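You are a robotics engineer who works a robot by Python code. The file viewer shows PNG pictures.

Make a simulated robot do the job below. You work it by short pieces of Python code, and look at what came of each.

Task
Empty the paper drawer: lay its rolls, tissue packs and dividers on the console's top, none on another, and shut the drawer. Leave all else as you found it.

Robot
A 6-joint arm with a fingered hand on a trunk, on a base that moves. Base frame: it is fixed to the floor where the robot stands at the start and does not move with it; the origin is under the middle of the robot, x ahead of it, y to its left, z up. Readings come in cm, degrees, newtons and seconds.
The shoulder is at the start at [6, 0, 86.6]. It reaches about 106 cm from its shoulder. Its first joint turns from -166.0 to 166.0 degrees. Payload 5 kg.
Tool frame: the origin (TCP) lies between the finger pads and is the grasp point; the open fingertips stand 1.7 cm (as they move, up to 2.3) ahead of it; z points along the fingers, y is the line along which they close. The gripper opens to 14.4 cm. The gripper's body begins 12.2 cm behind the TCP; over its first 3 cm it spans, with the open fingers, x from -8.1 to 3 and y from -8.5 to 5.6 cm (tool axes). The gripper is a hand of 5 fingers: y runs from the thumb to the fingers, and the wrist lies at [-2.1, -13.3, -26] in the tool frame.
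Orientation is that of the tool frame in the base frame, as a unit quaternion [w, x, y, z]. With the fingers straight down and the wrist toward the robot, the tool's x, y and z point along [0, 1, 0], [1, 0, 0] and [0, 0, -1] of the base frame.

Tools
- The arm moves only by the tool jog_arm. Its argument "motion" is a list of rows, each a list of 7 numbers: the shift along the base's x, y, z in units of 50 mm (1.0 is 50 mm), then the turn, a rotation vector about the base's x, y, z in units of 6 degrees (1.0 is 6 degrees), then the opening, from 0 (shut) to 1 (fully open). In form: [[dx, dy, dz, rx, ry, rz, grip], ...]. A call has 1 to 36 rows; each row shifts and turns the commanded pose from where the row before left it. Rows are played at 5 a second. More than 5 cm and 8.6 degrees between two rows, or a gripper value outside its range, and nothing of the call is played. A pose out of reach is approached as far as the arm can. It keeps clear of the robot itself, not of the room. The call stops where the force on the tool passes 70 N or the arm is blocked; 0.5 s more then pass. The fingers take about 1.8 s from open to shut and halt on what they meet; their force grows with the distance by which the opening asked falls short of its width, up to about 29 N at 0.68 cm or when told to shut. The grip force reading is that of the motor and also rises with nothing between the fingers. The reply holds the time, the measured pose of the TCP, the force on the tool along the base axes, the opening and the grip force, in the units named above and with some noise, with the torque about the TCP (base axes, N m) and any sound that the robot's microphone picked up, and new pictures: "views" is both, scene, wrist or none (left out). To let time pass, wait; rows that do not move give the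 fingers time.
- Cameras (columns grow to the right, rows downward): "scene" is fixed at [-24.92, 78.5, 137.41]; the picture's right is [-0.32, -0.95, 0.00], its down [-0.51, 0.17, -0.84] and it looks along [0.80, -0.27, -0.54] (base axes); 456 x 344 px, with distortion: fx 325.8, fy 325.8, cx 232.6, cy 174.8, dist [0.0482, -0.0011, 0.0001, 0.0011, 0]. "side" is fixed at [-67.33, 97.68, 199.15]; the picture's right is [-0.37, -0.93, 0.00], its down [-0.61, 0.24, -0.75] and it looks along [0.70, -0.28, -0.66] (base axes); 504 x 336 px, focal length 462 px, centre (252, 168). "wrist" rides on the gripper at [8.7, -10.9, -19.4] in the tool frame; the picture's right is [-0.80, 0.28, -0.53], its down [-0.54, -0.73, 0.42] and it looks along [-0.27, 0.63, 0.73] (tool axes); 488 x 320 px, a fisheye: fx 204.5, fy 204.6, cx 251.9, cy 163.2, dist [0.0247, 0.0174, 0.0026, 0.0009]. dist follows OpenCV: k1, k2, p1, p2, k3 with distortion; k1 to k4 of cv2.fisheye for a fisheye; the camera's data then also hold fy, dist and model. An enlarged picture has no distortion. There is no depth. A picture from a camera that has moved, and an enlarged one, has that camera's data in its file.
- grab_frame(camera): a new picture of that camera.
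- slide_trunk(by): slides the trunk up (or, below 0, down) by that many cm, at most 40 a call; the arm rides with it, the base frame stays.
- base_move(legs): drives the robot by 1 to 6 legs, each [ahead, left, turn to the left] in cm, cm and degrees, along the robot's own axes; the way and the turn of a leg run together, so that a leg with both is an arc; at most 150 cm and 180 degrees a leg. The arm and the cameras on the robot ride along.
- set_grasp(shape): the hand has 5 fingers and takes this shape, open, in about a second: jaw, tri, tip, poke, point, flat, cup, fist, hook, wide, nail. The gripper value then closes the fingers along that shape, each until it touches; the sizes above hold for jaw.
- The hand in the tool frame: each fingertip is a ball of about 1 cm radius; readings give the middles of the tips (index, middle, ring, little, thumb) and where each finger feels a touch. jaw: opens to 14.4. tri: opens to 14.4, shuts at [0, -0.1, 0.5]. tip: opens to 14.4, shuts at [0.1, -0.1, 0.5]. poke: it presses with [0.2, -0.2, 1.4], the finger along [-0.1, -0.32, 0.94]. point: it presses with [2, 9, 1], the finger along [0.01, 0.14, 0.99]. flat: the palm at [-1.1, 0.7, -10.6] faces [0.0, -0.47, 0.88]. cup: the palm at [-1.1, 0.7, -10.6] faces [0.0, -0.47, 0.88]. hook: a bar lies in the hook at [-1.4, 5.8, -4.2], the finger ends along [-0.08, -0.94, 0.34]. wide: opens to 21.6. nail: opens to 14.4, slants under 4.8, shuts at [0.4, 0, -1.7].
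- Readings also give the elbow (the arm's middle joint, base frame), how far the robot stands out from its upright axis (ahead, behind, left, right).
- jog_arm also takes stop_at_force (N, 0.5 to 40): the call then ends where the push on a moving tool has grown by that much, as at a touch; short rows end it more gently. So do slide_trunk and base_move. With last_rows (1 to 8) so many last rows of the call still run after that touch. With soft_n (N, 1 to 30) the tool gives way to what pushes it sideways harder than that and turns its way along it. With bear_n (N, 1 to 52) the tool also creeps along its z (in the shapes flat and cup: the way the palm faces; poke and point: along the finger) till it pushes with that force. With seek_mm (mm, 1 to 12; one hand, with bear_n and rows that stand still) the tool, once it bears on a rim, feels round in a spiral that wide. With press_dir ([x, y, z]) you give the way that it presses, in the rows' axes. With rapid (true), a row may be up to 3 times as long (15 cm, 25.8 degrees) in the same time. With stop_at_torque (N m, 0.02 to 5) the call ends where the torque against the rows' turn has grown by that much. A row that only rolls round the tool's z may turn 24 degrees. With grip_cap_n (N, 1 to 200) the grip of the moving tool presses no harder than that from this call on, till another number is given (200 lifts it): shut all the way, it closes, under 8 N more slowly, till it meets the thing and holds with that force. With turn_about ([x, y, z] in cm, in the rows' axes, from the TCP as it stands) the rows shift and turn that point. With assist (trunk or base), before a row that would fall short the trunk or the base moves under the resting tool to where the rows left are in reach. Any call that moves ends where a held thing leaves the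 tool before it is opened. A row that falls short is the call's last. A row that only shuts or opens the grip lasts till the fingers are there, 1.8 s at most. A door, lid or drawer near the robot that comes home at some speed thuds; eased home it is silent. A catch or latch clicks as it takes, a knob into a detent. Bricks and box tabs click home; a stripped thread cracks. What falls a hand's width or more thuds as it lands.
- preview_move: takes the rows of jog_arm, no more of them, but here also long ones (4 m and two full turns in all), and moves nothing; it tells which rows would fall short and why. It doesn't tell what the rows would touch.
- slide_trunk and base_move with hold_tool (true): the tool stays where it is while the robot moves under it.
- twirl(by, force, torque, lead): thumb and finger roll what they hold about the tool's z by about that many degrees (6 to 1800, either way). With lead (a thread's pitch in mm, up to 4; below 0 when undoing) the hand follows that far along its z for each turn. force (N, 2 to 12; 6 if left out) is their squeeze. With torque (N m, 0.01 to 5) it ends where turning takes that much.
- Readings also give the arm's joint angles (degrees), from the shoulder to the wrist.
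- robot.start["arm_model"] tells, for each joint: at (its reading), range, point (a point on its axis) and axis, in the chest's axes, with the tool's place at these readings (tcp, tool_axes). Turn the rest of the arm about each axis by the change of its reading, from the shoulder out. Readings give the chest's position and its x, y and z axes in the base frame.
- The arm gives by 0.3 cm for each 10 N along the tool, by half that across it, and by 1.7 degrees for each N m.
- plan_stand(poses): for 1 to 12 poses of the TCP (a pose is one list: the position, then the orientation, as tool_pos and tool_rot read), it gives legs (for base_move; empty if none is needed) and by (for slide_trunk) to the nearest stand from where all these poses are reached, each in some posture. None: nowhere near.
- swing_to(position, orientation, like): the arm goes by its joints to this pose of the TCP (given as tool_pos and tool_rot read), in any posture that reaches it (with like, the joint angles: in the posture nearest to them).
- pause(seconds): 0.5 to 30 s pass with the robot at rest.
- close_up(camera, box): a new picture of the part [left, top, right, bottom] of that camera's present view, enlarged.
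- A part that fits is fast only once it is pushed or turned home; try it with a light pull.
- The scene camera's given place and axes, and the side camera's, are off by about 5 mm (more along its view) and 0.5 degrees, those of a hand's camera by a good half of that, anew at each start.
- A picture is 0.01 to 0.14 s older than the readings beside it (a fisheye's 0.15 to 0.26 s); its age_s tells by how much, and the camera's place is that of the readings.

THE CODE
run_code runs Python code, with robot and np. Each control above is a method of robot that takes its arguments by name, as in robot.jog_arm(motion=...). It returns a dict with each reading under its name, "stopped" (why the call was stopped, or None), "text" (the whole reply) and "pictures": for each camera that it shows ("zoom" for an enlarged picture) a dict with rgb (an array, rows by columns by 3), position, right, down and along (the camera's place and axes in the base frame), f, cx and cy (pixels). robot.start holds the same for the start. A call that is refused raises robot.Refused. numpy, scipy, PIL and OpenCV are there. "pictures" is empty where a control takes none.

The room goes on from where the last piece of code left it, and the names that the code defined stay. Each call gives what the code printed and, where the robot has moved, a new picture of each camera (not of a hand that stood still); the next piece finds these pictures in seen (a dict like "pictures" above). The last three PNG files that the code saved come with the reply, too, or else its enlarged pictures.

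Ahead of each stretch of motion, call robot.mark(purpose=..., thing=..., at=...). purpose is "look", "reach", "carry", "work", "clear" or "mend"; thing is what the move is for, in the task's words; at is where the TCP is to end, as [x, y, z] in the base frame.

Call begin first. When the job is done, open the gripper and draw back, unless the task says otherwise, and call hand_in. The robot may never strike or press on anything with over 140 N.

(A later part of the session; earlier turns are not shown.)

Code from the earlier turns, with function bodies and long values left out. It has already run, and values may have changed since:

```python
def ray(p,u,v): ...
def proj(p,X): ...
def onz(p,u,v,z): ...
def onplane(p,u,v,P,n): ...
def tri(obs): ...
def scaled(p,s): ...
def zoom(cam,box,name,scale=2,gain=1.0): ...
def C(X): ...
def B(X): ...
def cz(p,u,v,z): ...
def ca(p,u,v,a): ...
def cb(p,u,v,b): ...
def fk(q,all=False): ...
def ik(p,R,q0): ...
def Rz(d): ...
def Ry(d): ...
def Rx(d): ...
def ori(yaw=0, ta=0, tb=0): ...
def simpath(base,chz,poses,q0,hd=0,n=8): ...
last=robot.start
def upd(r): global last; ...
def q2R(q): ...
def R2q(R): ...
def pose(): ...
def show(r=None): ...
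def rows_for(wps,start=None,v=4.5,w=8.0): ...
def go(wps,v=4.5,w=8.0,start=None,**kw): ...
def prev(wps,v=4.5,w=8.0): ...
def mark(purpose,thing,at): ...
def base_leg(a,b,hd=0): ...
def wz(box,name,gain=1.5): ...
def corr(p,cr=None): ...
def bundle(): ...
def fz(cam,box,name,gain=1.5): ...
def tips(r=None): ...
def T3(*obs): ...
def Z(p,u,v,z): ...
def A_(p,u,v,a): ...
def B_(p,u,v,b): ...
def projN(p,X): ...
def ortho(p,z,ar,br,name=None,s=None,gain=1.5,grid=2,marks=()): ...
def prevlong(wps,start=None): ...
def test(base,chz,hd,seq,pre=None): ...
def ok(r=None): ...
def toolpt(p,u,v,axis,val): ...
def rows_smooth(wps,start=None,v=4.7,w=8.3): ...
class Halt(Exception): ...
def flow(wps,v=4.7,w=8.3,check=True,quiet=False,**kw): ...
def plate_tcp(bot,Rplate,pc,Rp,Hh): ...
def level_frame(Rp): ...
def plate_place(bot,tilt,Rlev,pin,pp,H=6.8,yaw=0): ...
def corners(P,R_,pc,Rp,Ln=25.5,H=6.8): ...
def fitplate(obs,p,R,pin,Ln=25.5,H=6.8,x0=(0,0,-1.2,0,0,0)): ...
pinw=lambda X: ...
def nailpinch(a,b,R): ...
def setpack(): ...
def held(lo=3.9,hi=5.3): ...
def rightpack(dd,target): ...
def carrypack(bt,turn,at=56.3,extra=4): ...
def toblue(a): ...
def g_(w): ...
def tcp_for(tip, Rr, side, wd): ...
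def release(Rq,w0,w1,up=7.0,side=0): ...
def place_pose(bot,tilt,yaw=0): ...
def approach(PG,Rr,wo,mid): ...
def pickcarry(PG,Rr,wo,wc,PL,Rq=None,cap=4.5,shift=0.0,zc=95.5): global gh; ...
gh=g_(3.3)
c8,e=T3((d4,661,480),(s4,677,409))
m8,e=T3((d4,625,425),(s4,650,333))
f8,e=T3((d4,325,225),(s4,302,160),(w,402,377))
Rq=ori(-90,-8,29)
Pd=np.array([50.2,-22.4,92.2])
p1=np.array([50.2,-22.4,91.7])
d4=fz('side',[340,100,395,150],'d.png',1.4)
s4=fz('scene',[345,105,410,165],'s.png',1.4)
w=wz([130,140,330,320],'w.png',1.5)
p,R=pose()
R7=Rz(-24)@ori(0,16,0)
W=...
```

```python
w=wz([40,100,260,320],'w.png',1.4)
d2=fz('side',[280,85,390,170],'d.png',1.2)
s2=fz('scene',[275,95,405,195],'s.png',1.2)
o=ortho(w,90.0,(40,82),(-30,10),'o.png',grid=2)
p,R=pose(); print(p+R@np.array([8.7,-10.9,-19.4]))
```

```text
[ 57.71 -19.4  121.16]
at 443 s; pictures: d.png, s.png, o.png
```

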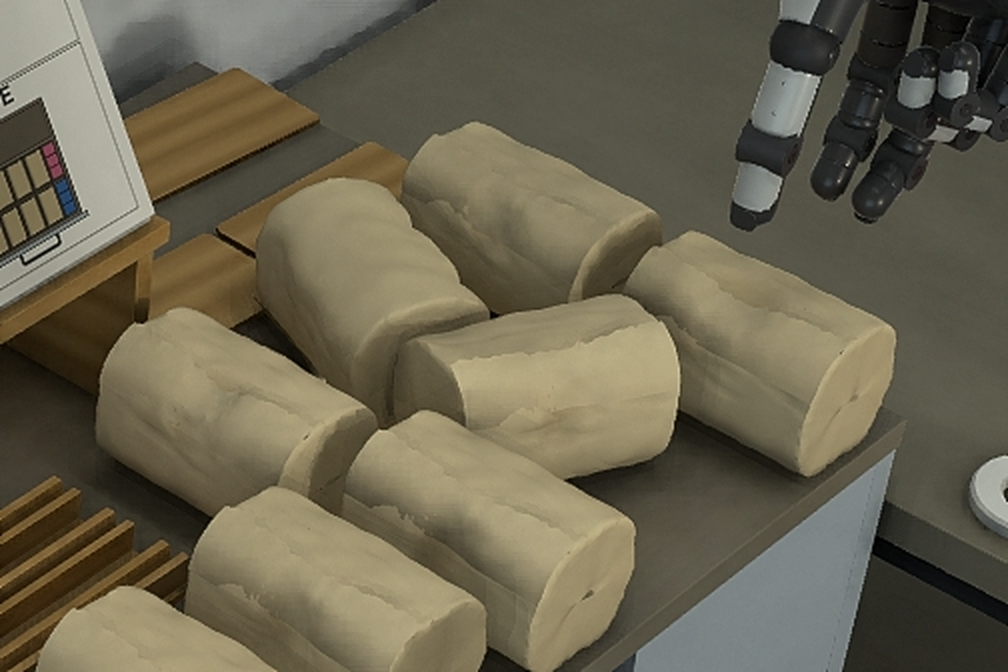

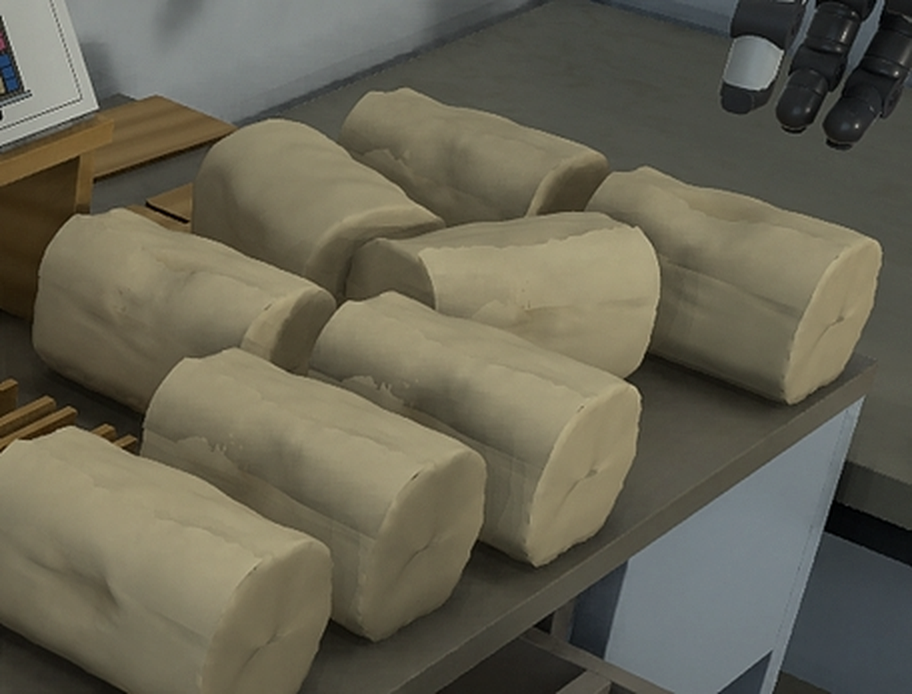

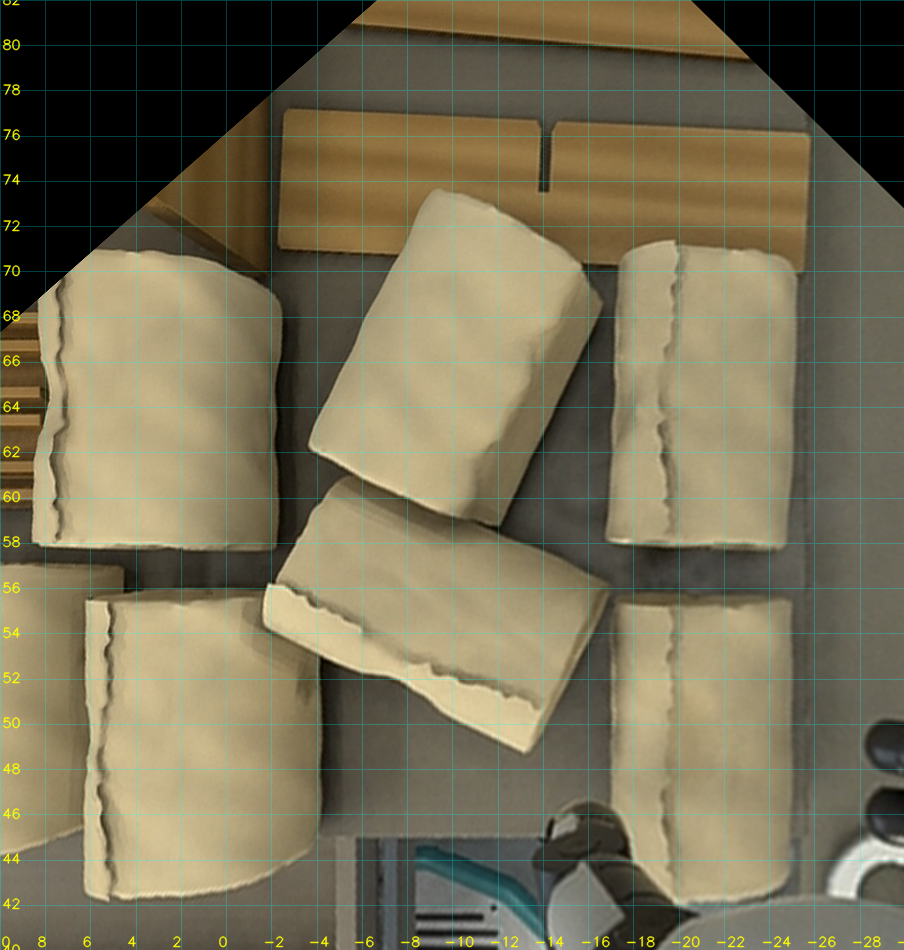

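```python
mark('mend','roll',(54.25,-10.9,91))
r=upd(robot.slide_trunk(by=-12,hold_tool=True)); show()
R7=Rz(-28)@ori(0,16,0)
P7=np.array([54.25,-10.9,91.0])
W=[((51.5,-16.5,101),Rz(-58)@ori(0,0,0),g_(8.6)),(P7+np.array([-0.2,0.1,6.5]),R7,g_(8.6),3)]
prev(W+[(P7,R7,g_(8.6))])
r=flow(W)
w=wz([130,140,330,320],'w.png',1.4)
d2=fz('side',[290,85,400,170],'d.png',1.2)
s2=fz('scene',[285,90,415,190],'s.png',1.2)
for t in tips(): print(np.round(C(t),2))
```

```text
t 445.6 stopped None | tcp [ 49.31 -22.38  99.06] y [ 0.03 -0.93 -0.37] z [ 0.    0.37 -0.93] | F [0.56 0.3  0.8 ] T [ 0.03 -0.03  0.01] | w 8.73 gf 0.1
   q [35.7, 47.5, 0.0, 34.4, -45.7, 106.8, 18.4] chest [-15.08  20.2   97.54]
12 every row is in reach
fingertips at the last pose, as now bent (base frame): [[59.7, 12.0, 92.0], [59.6, 9.6, 91.9], [50.9, 8.0, 98.2], [50.3, 6.3, 99.1], [49.1, 11.6, 89.0]]
t 448.8 stopped None | tcp [ 54.04 -11.    97.55] y [ 0.85 -0.45  0.27] z [ 0.24 -0.13 -0.96] | F [-0.43 -0.25  0.6 ] T [ 0.03 -0.05  0.02] | w 8.66 gf 0.1
   q [28.0, 12.2, 0.0, 100.8, -4.2, 16.3, -4.4] chest [-15.22  20.49  97.62]
   > joints allow a turn about the tool's z of: [0.0, 0.0]
[ 59.31 -12.38  98.53]
[ 58.14 -14.52  98.46]
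[ 49.64 -12.59 104.82]
[ 48.49 -13.93 105.68]
[49.47 -8.55 95.64]
at 449 s; pictures: scene, wrist, side, w.png, d.png, s.png
```

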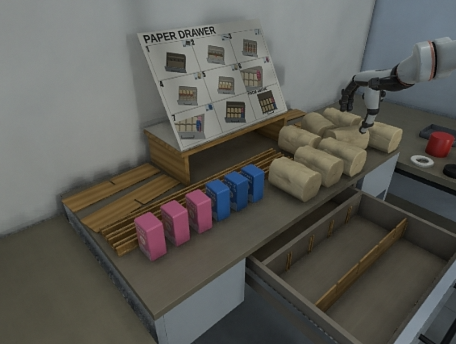

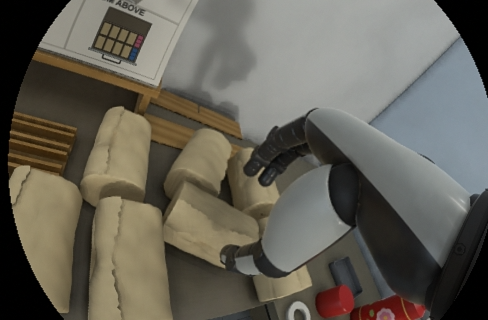

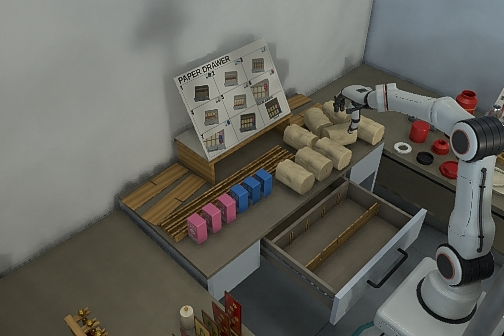

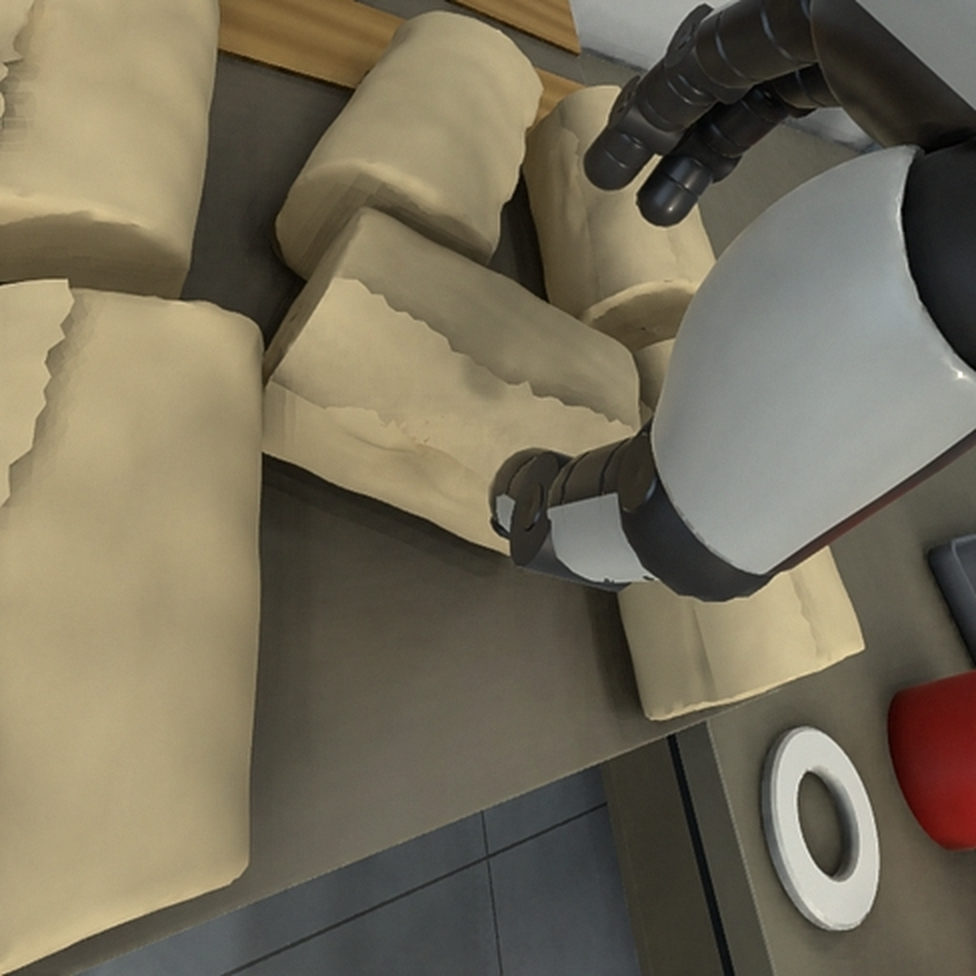

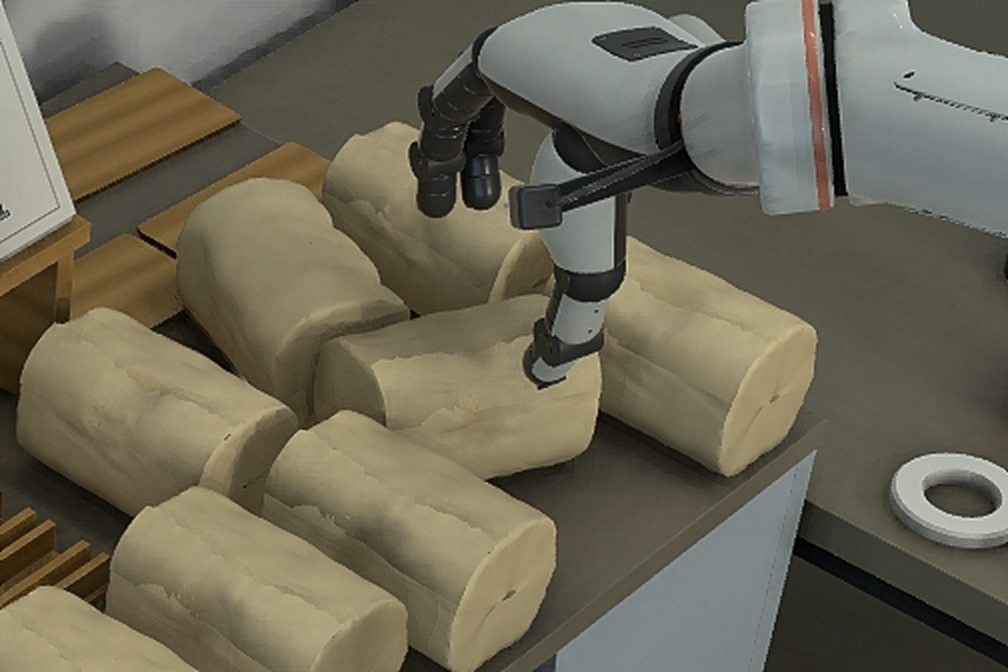

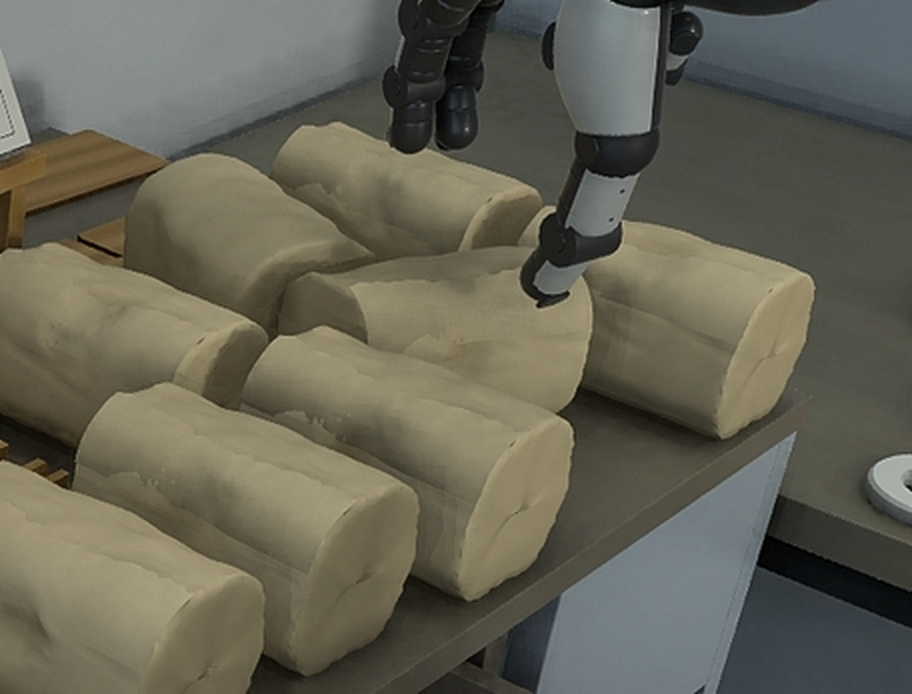

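```python
mark('mend','roll',P7)
gh=g_(5.3)
r=go([(P7+np.array([0,0,3.0]),R7,g_(8.6),1.2),(P7,R7,g_(8.6),0.55)],stop_at_force=6)
p,R=pose()
assert abs(p[2]-P7[2])<0.7
r=go([(P7,R7,gh),(P7,R7,gh),(P7,R7,gh)],grip_cap_n=4.8)
print([l for l in last['text'].split('\n') if 'touch' in l or 'fingertips' in l])
assert last['grasp_force']>3
r=flow([(P7+np.array([-0.3,0.1,1.5]),R7,gh,0.9),(P7+np.array([-1.0,0.3,10.3]),R7,gh,2.5)])
w=wz([130,140,330,320],'w.png',1.4)
d2=fz('side',[290,80,400,165],'d.png',1.2)
s2=fz('scene',[285,80,415,180],'s.png',1.2)
```

```text
t 451.9 stopped None | tcp [ 54.19 -10.79  90.86] y [ 0.85 -0.45  0.28] z [ 0.25 -0.13 -0.96] | F [-0.12 -0.28  0.7 ] T [-0.   -0.03 -0.01] | w 8.67 gf 0.1
   q [28.1, 16.3, 0.0, 105.3, 1.7, 6.2, -4.8] chest [-15.22  20.48  97.62]
   > joints allow a turn about the tool's z of: [0.0, 0.0]
t 452.9 stopped None | tcp [ 54.34 -11.03  91.14] y [ 0.85 -0.45  0.27] z [ 0.24 -0.13 -0.96] | F [ 0.47 -1.18  1.1 ] T [-0.   -0.01 -0.02] | w 6.0 gf 4.7
   q [27.9, 16.4, 0.0, 104.7, -6.6, 6.9, 3.1] chest [-15.21  20.49  97.62]
   > mean force: [0.16, 0.06, -0.1]
   > joints allow a turn about the tool's z of: [0.0, 0.0]
['fingertips: [[1.2, 3.85, 0.62], [-1.15, 3.88, 0.65], [-3.5, -1.01, -8.1], [-5.18, -1.15, -8.97], [0.03, -4.44, 0.4]]']
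t 455.1 stopped None | tcp [ 53.27 -10.44 101.21] y [ 0.85 -0.45  0.27] z [ 0.24 -0.12 -0.96] | F [-1.   -0.55 -0.9 ] T [ 0.01 -0.01 -0.02] | w 5.49 gf 5.0
   q [28.2, 9.3, 0.0, 99.1, -4.6, 21.7, -6.3] chest [-15.22  20.49  97.62]
   > joints allow a turn about the tool's z of: [0.0, 0.0]
at 457 s; pictures: scene, wrist, side, w.png, d.png, s.png
```

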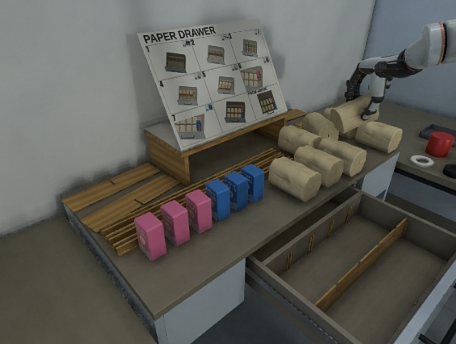

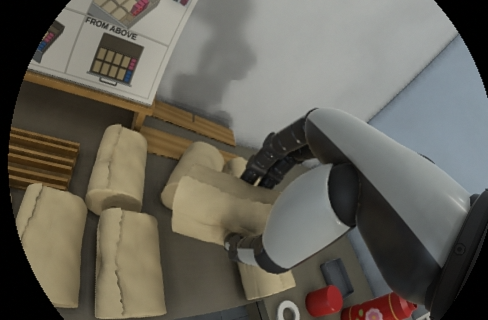

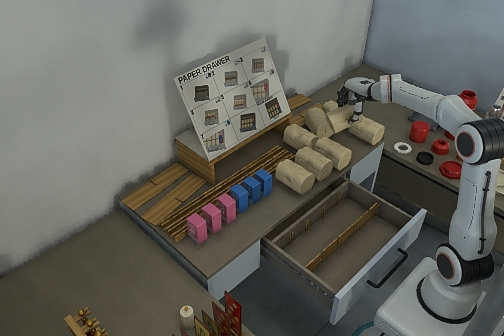

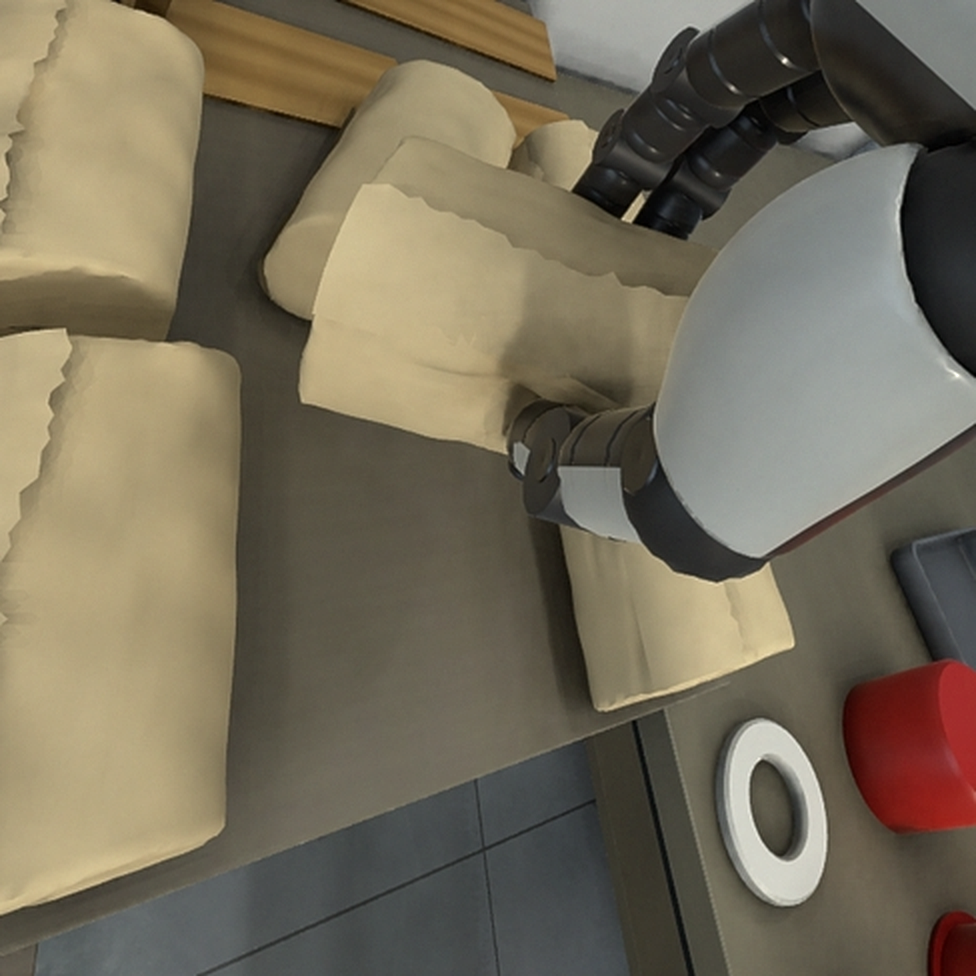

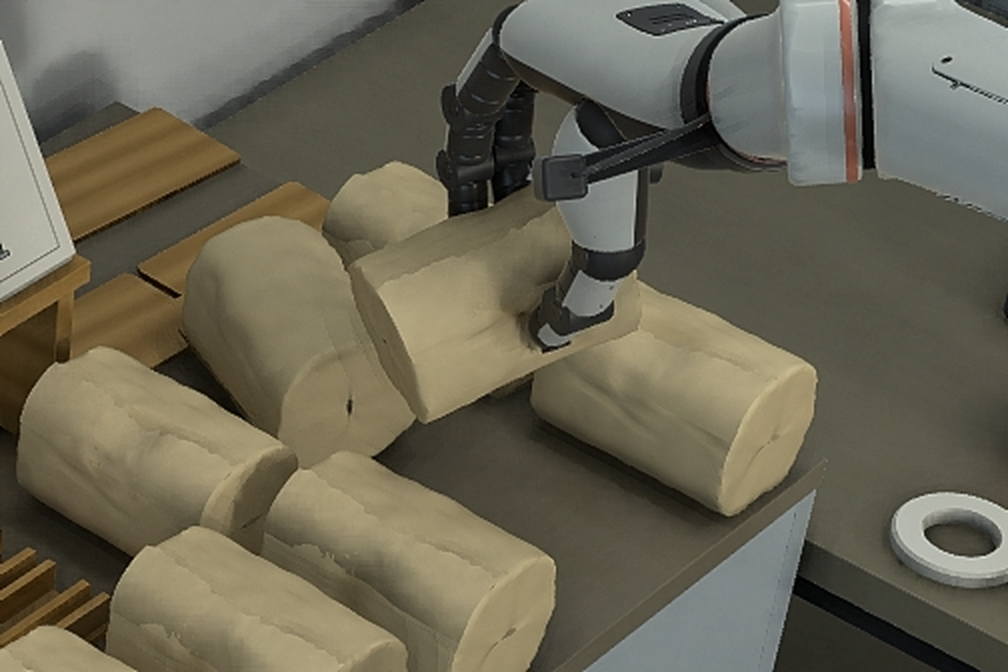

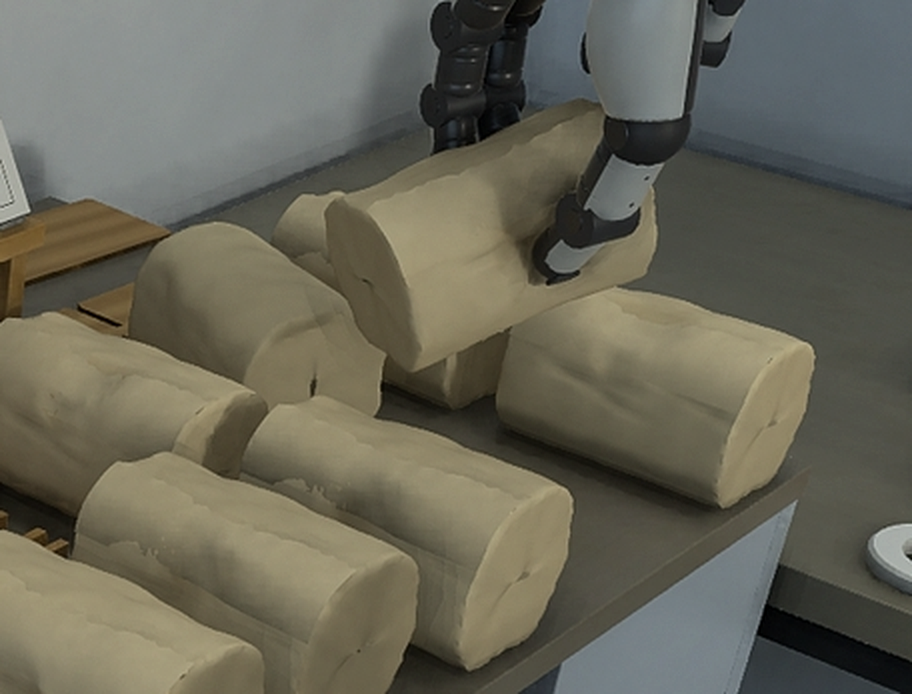

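```python
p,R=pose()
lo,e=T3((d2,424,421),(s2,411,373),(w,302,402)); print('low corner',lo,e,(R.T@(lo-p)).round(2))
cl,e=T3((d2,385,340),(s2,366,283)); print('left centre',cl,e,(R.T@(cl-p)).round(2))
sl,e=T3((d2,377,289),(s2,367,210),(w,363,185)); print('left seam',sl,e,(R.T@(sl-p)).round(2))
tl,e=T3((d2,352,265),(s2,340,196),(w,408,138)); print('left top',tl,e,(R.T@(tl-p)).round(2))
rr,e=T3((d2,640,328),(s2,646,277)); print('right low',rr,e,(R.T@(rr-p)).round(2))
c1,e=T3((d2,350,405),(s2,313,385)); print('1 front centre',c1,e)
c8,e=T3((d2,775,437),(s2,772,424)); print('8 front centre',c8,e)
c6,e=T3((d2,510,633),(s2,524,576)); print('6 front centre',c6,e)
```

```text
low corner [53.17 -4.09 94.41] [0.25, 0.18, 0.09] [ 5.54 -4.81  5.73]
left centre [56.82 -5.41 96.91] [0.02, 0.02] [ 6.09 -0.42  4.38]
left seam [ 56.23  -3.28 101.14] [0.05, 0.05, 0.03] [ 7.71 -0.73 -0.1 ]
left top [ 58.81  -5.05 100.52] [0.16, 0.14, 0.06] [7.36 2.09 1.34]
right low [ 48.4  -14.28  97.38] [0.03, 0.03] [-5.69 -3.44  2.98]
1 front centre [60.23 -8.23 89.76] [0.02, 0.02]
8 front centre [ 44.   -21.67  89.27] [0.0, 0.0]
6 front centre [44.1   0.18 89.49] [0.0, 0.0]
at 457 s; pictures: none, as the robot has not moved
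```

```python
def rotY(t):
    t=np.radians(t); return np.array([[np.cos(t),0,np.sin(t)],[0,1,0],[-np.sin(t),0,np.cos(t)]])
Rn=Rz(-90)@ori(0,16,0)@rotY(17)
print(Rn.round(2), (Rn@np.array([0.94,0,0.34])).round(2))
PL=np.array([50.0,-10.6,89.75])-Rn@np.array([0.55,-0.1,2.4]); print(PL)
p,R=pose()
mark('mend','roll',PL)
W=[(p+np.array([-0.8,0,1.3]),Rz(-36)@ori(0,15,0)@rotY(7),gh,1.2),((49.3,-10.0,102.5),Rz(-82)@ori(0,16,0)@rotY(17),gh,2),(PL+np.array([0,0,9]),Rn,gh,2),(PL+np.array([0,0,5.5]),Rn,gh,1.8)]
prev(W+[(PL,Rn,gh)])
r=flow(W)
w=wz([130,140,330,320],'w.png',1.4)
d2=fz('side',[290,90,400,175],'d.png',1.2)
s2=fz('scene',[285,90,415,190],'s.png',1.2)
```

```text
[[ 0.96  0.    0.29]
 [ 0.08 -0.96 -0.26]
 [ 0.28  0.28 -0.92]] [ 1.   -0.01 -0.05]
[ 48.77 -10.11  91.83]
13 every row is in reach
fingertips at the last pose, as now bent (base frame): [[51.4, 7.2, 92.7], [49.4, 6.1, 92.0], [42.3, 10.1, 99.0], [40.5, 9.6, 99.2], [47.6, 13.4, 90.4]]
t 459.9 stopped None | tcp [ 48.89 -10.3   97.36] y [-0.   -0.96  0.28] z [ 0.29 -0.27 -0.92] | F [ 0.01 -0.22 -1.5 ] T [-0.01  0.01  0.01] | w 5.07 gf 0.6
   q [12.9, 11.9, 0.0, 104.0, -81.5, 61.5, 101.2] chest [-15.21  20.51  97.62]
   > joints allow a turn about the tool's z of: [160.0, -50.0]
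at 461 s; pictures: scene, wrist, side, w.png, d.png, s.png
```

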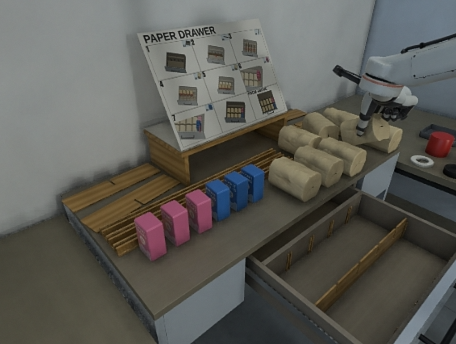

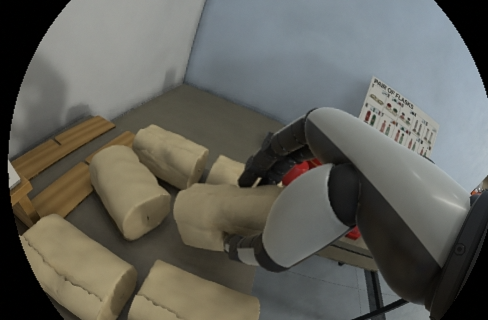

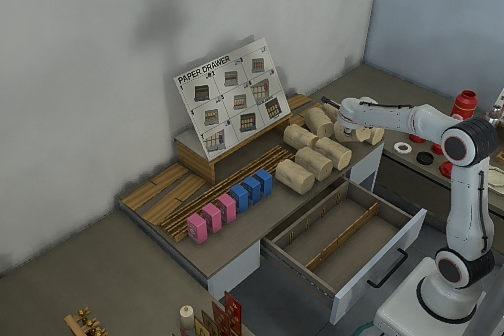

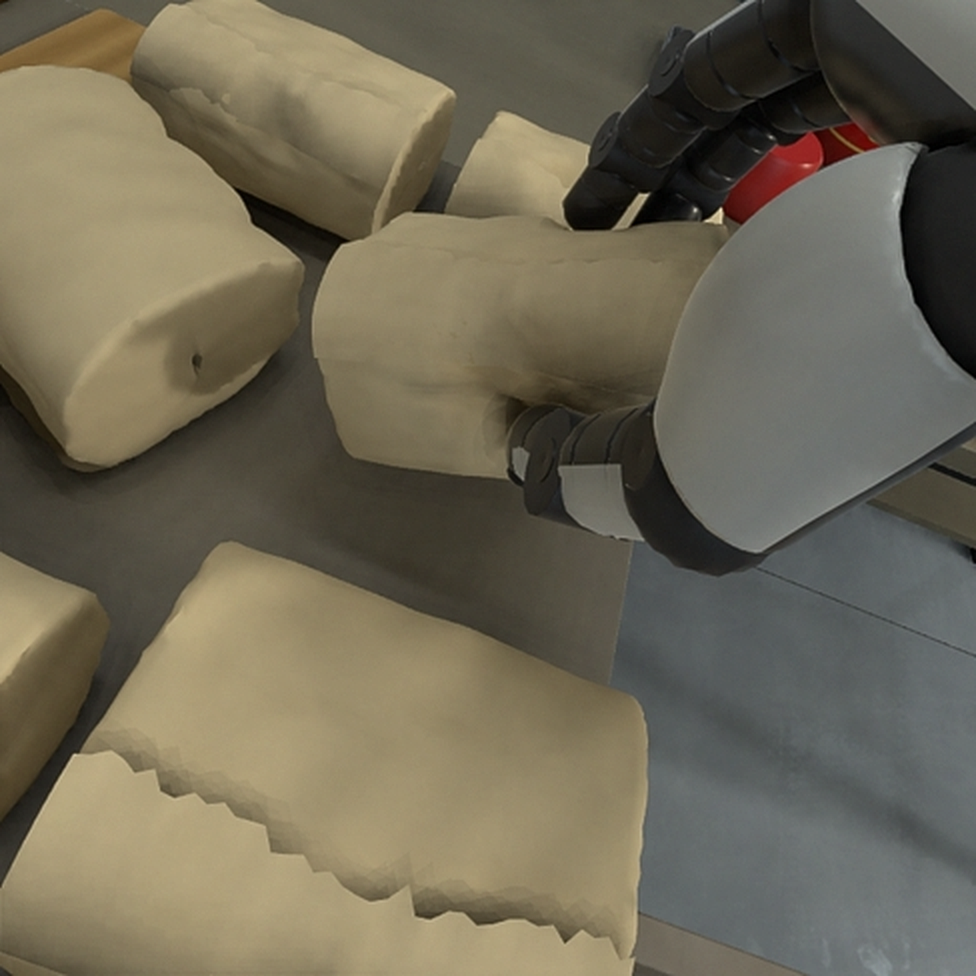

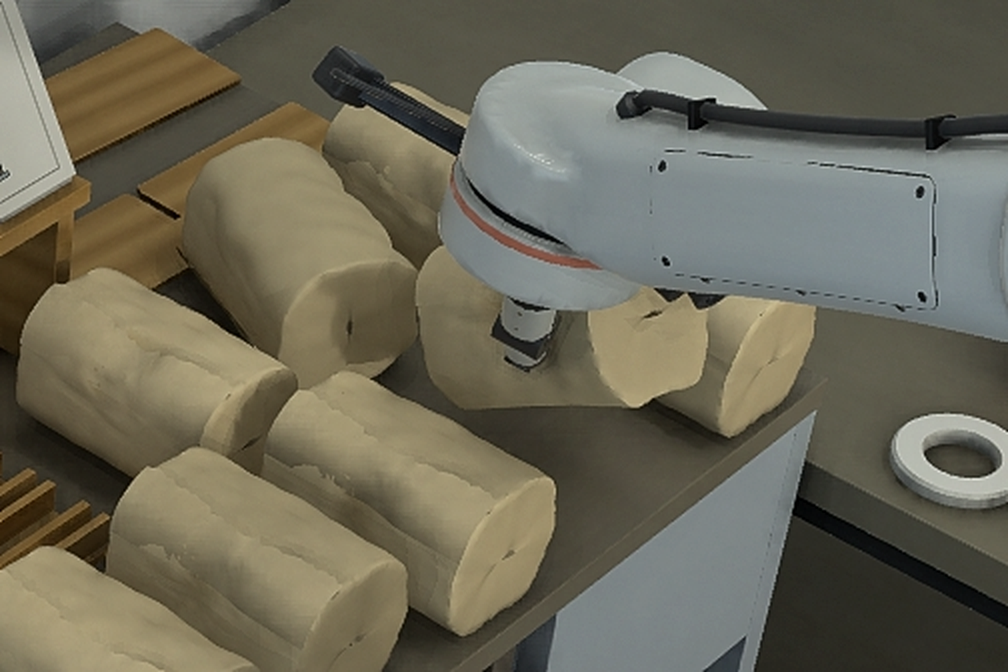

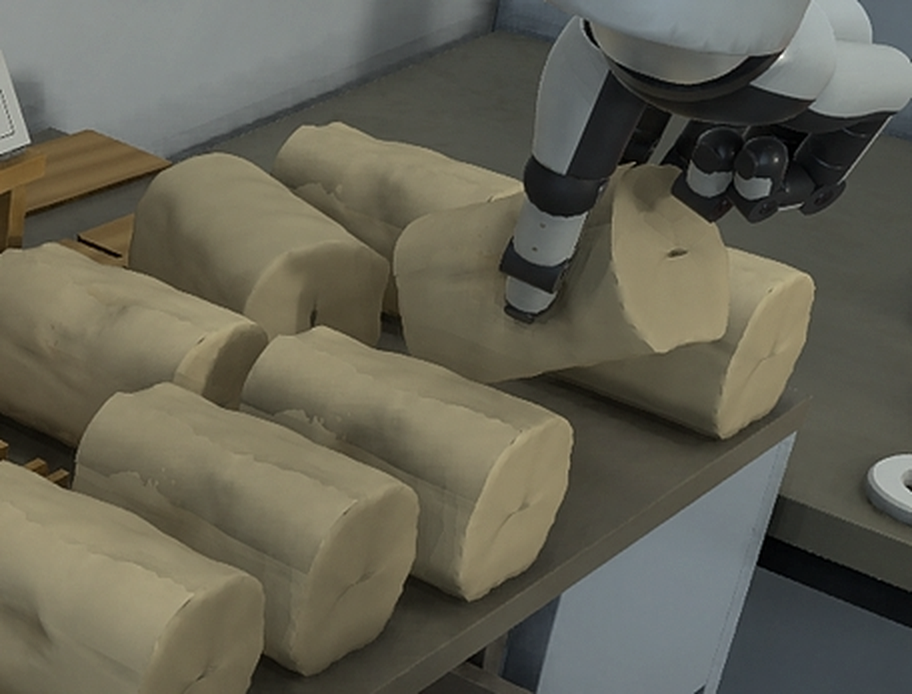

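```python
p,R=pose()
cf,e=T3((d2,655,315),(s2,677,253)); print('front centre',cf,e)
lf,e=T3((d2,636,407),(s2,660,352)); print('front low-left corner',lf,e)
lb,e=T3((d2,463,408),(w,352,457)); print('far low-left corner',lb,e)
lc,e=T3((d2,416,308),(s2,395,276),(w,315,357)); print('far left',lc,e)
tf,e=T3((s2,627,167),(w,725,225)); print('front top',tf,e)
ax=(lb-lf)/np.linalg.norm(lb-lf); print(ax,np.linalg.norm(lb-lf))
print('centre',cf+ax*5.8,'far centre',cf+ax*11.6)
for t in tips(): print(np.round(C(t),2))
```

```text
front centre [ 44.73 -10.04  97.65] [0.06, 0.06]
front low-left corner [43.34 -7.47 94.37] [0.02, 0.02]
far low-left corner [53.87 -8.51 87.75] [0.63, 0.63]
far left [56.04 -7.46 93.5 ] [0.04, 0.05, 0.05]
front top [ 47.24  -9.87 101.44] [0.77, 0.77]
[ 0.84 -0.08 -0.53] 12.481857188553356
centre [ 49.62 -10.53  94.57] far centre [ 54.51 -11.02  91.49]
[ 50.28 -13.43  98.11]
[ 47.96 -13.96  97.47]
[ 43.14  -7.36 103.8 ]
[ 41.26  -7.23 104.06]
[49.06 -6.33 95.71]
at 461 s; pictures: none, as the robot has not moved
```

```python
gh=g_(4.7)
bb=-10.2
mark('mend','roll',(47.8,bb,91.6))
r=go([((51.2,bb,96.2),Rn,gh,0.9),((51.7,bb,95.1),Rn,gh,0.6),((50.1,bb,94.1),Rn,gh,0.65),((48.8,bb,93.0),Rn,gh,0.6),((47.85,bb,91.7),Rn,gh,0.55)])
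w=wz([130,140,330,320],'w.png',1.4)
d2=fz('side',[290,90,400,175],'d.png',1.2)
s2=fz('scene',[285,90,415,190],'s.png',1.2)
```

```text
t 464.0 stopped None | tcp [ 47.79 -10.19  91.71] y [ 0.   -0.96  0.28] z [ 0.29 -0.27 -0.92] | F [ 0.14 -1.69  0.1 ] T [-0.01 -0.04  0.01] | w 4.9 gf 5.1
   q [13.1, 13.9, 0.0, 109.9, -86.5, 57.7, 112.0] chest [-15.22  20.51  97.62]
   > joints allow a turn about the tool's z of: [150.0, -50.0]
at 464 s; pictures: scene, wrist, side, w.png, d.png, s.png
```

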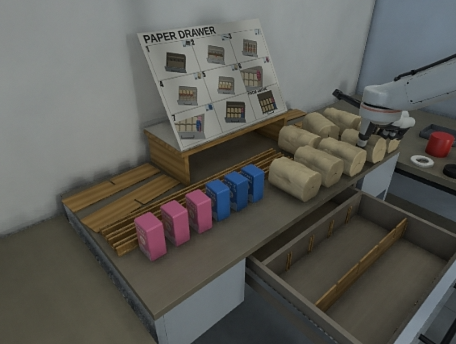

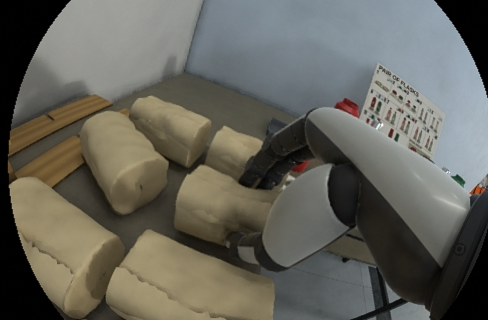

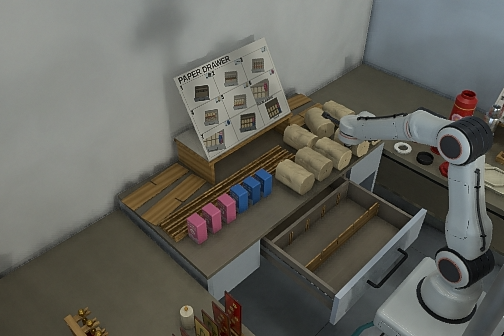

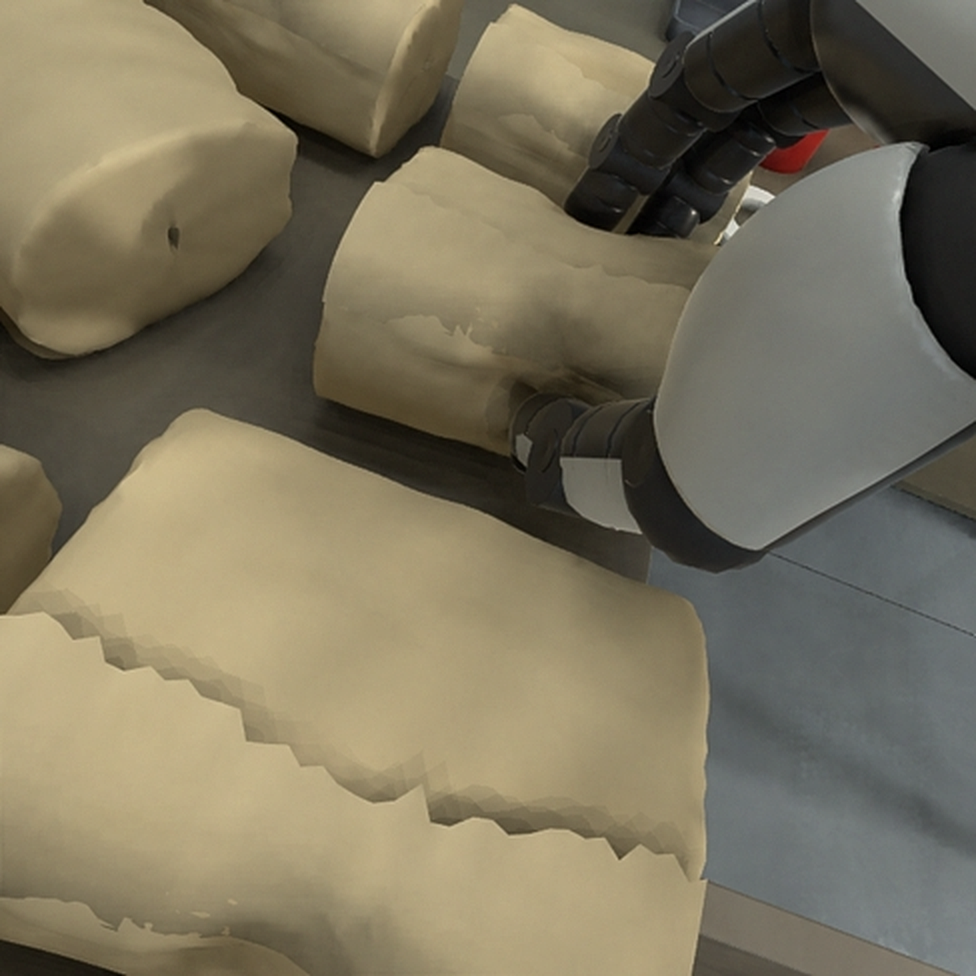

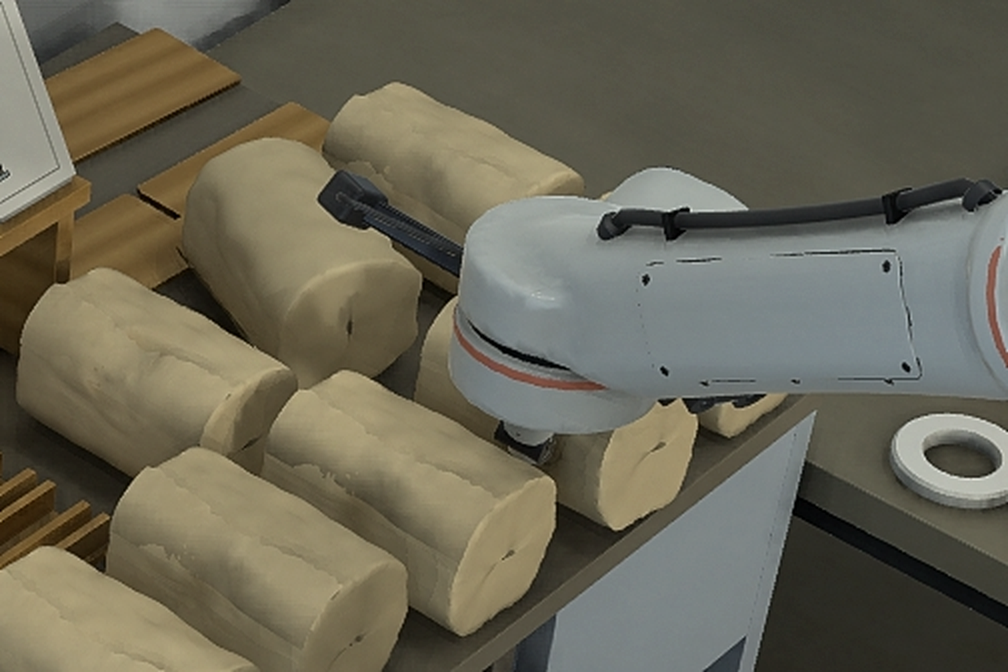

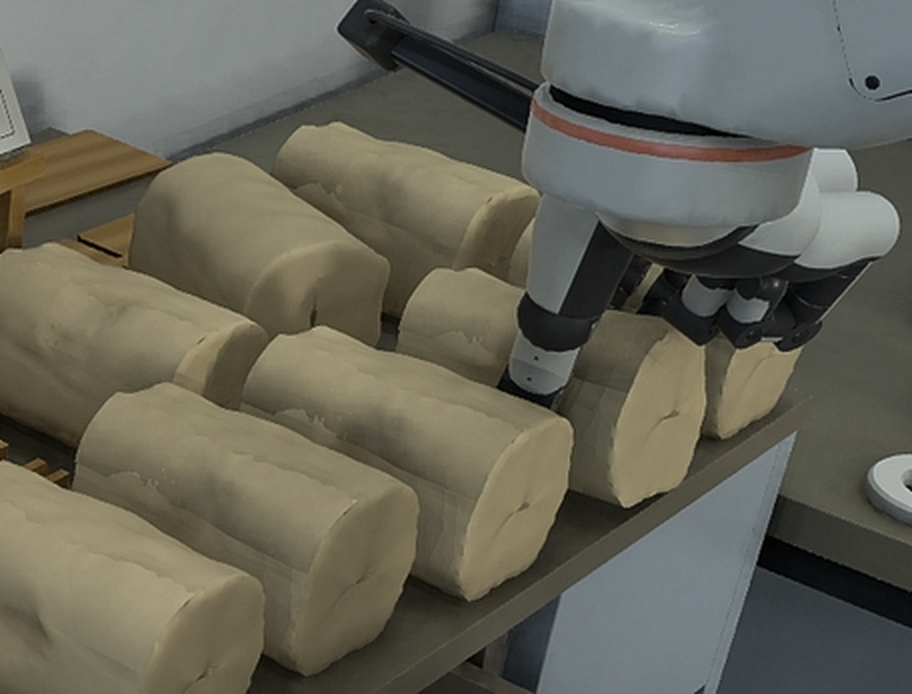

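```python
cf,e=T3((d2,659,447),(s2,671,415)); print('front centre',cf,e)
lf,e=T3((d2,616,531),(s2,626,508)); print('front low corner',lf,e)
fs,e=T3((s2,412,288),(w,376,182)); print('far seam',fs,e)
ft,e=T3((s2,436,268),(w,422,148)); print('far top',ft,e)
```

```text
front centre [ 43.38 -10.49  90.27] [0.03, 0.03]
front low corner [43.15 -7.64 86.8 ] [0.03, 0.03]
far seam [ 55.77 -10.05  92.37] [0.64, 0.64]
far top [ 54.87 -10.4   93.75] [0.78, 0.78]
at 464 s; pictures: none, as the robot has not moved
```

```python
mark('mend','roll',(48.8,bb,91.3))
r=go([((48.8,bb,91.3),Rn,gh,0.4)])
r=release(Rn,5.0,8.1,up=7)
w=wz([40,100,260,320],'w.png',1.4)
d2=fz('side',[280,85,390,170],'d.png',1.2)
s2=fz('scene',[275,95,405,195],'s.png',1.2)
o=ortho(w,90.0,(40,82),(-30,10),'o.png',grid=2)
for yaw,th,tl in [(-104,10,12),(-108,14,8),(-114,18,6)]:
    Rt=Rz(yaw)@ori(0,tl,0)@rotY(th)
    P=np.array([65.6,-10.3,91])
    cam=P+Rt@np.array([8.7,-10.9,-19.4])
    print(yaw,cam.round(1),'card a at that z',73.1+(cam[2]-96.8)*0.535,prevlong([(P,Rt,0.5)]))
```

```text
t 465.1 stopped None | tcp [48.74 -9.97 91.4 ] y [-0.   -0.96  0.28] z [ 0.29 -0.27 -0.92] | F [-1.8   0.12  1.1 ] T [-0.02  0.02  0.01] | w 4.89 gf 4.8
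   q [12.7, 15.6, 0.0, 108.2, -86.4, 58.2, 111.8] chest [-15.24  20.52  97.62]
   > joints allow a turn about the tool's z of: [150.0, -50.0]
t 468.4 stopped None | tcp [46.85 -8.8  98.38] y [-0.   -0.96  0.27] z [ 0.3  -0.26 -0.92] | F [-0.25 -0.33 -0.8 ] T [ 0.02  0.05 -0.02] | w 8.14 gf 0.1
   q [11.9, 7.6, 0.0, 107.8, -81.1, 62.4, 101.1] chest [-15.24  20.52  97.62]
   > joints allow a turn about the tool's z of: [150.0, -50.0]
-104 [ 74.3   2.9 108.9] card a at that z 79.57310562591246 (1, 'every row is in reach')
-108 [ 73.4   1.6 110.2] card a at that z 80.2731711117062 (1, 'every row is in reach')
-114 [ 73.    0.7 110.9] card a at that z 80.63482372795282 (1, 'every row is in reach')
at 468 s; pictures: scene, wrist, side, d.png, s.png, o.png
```

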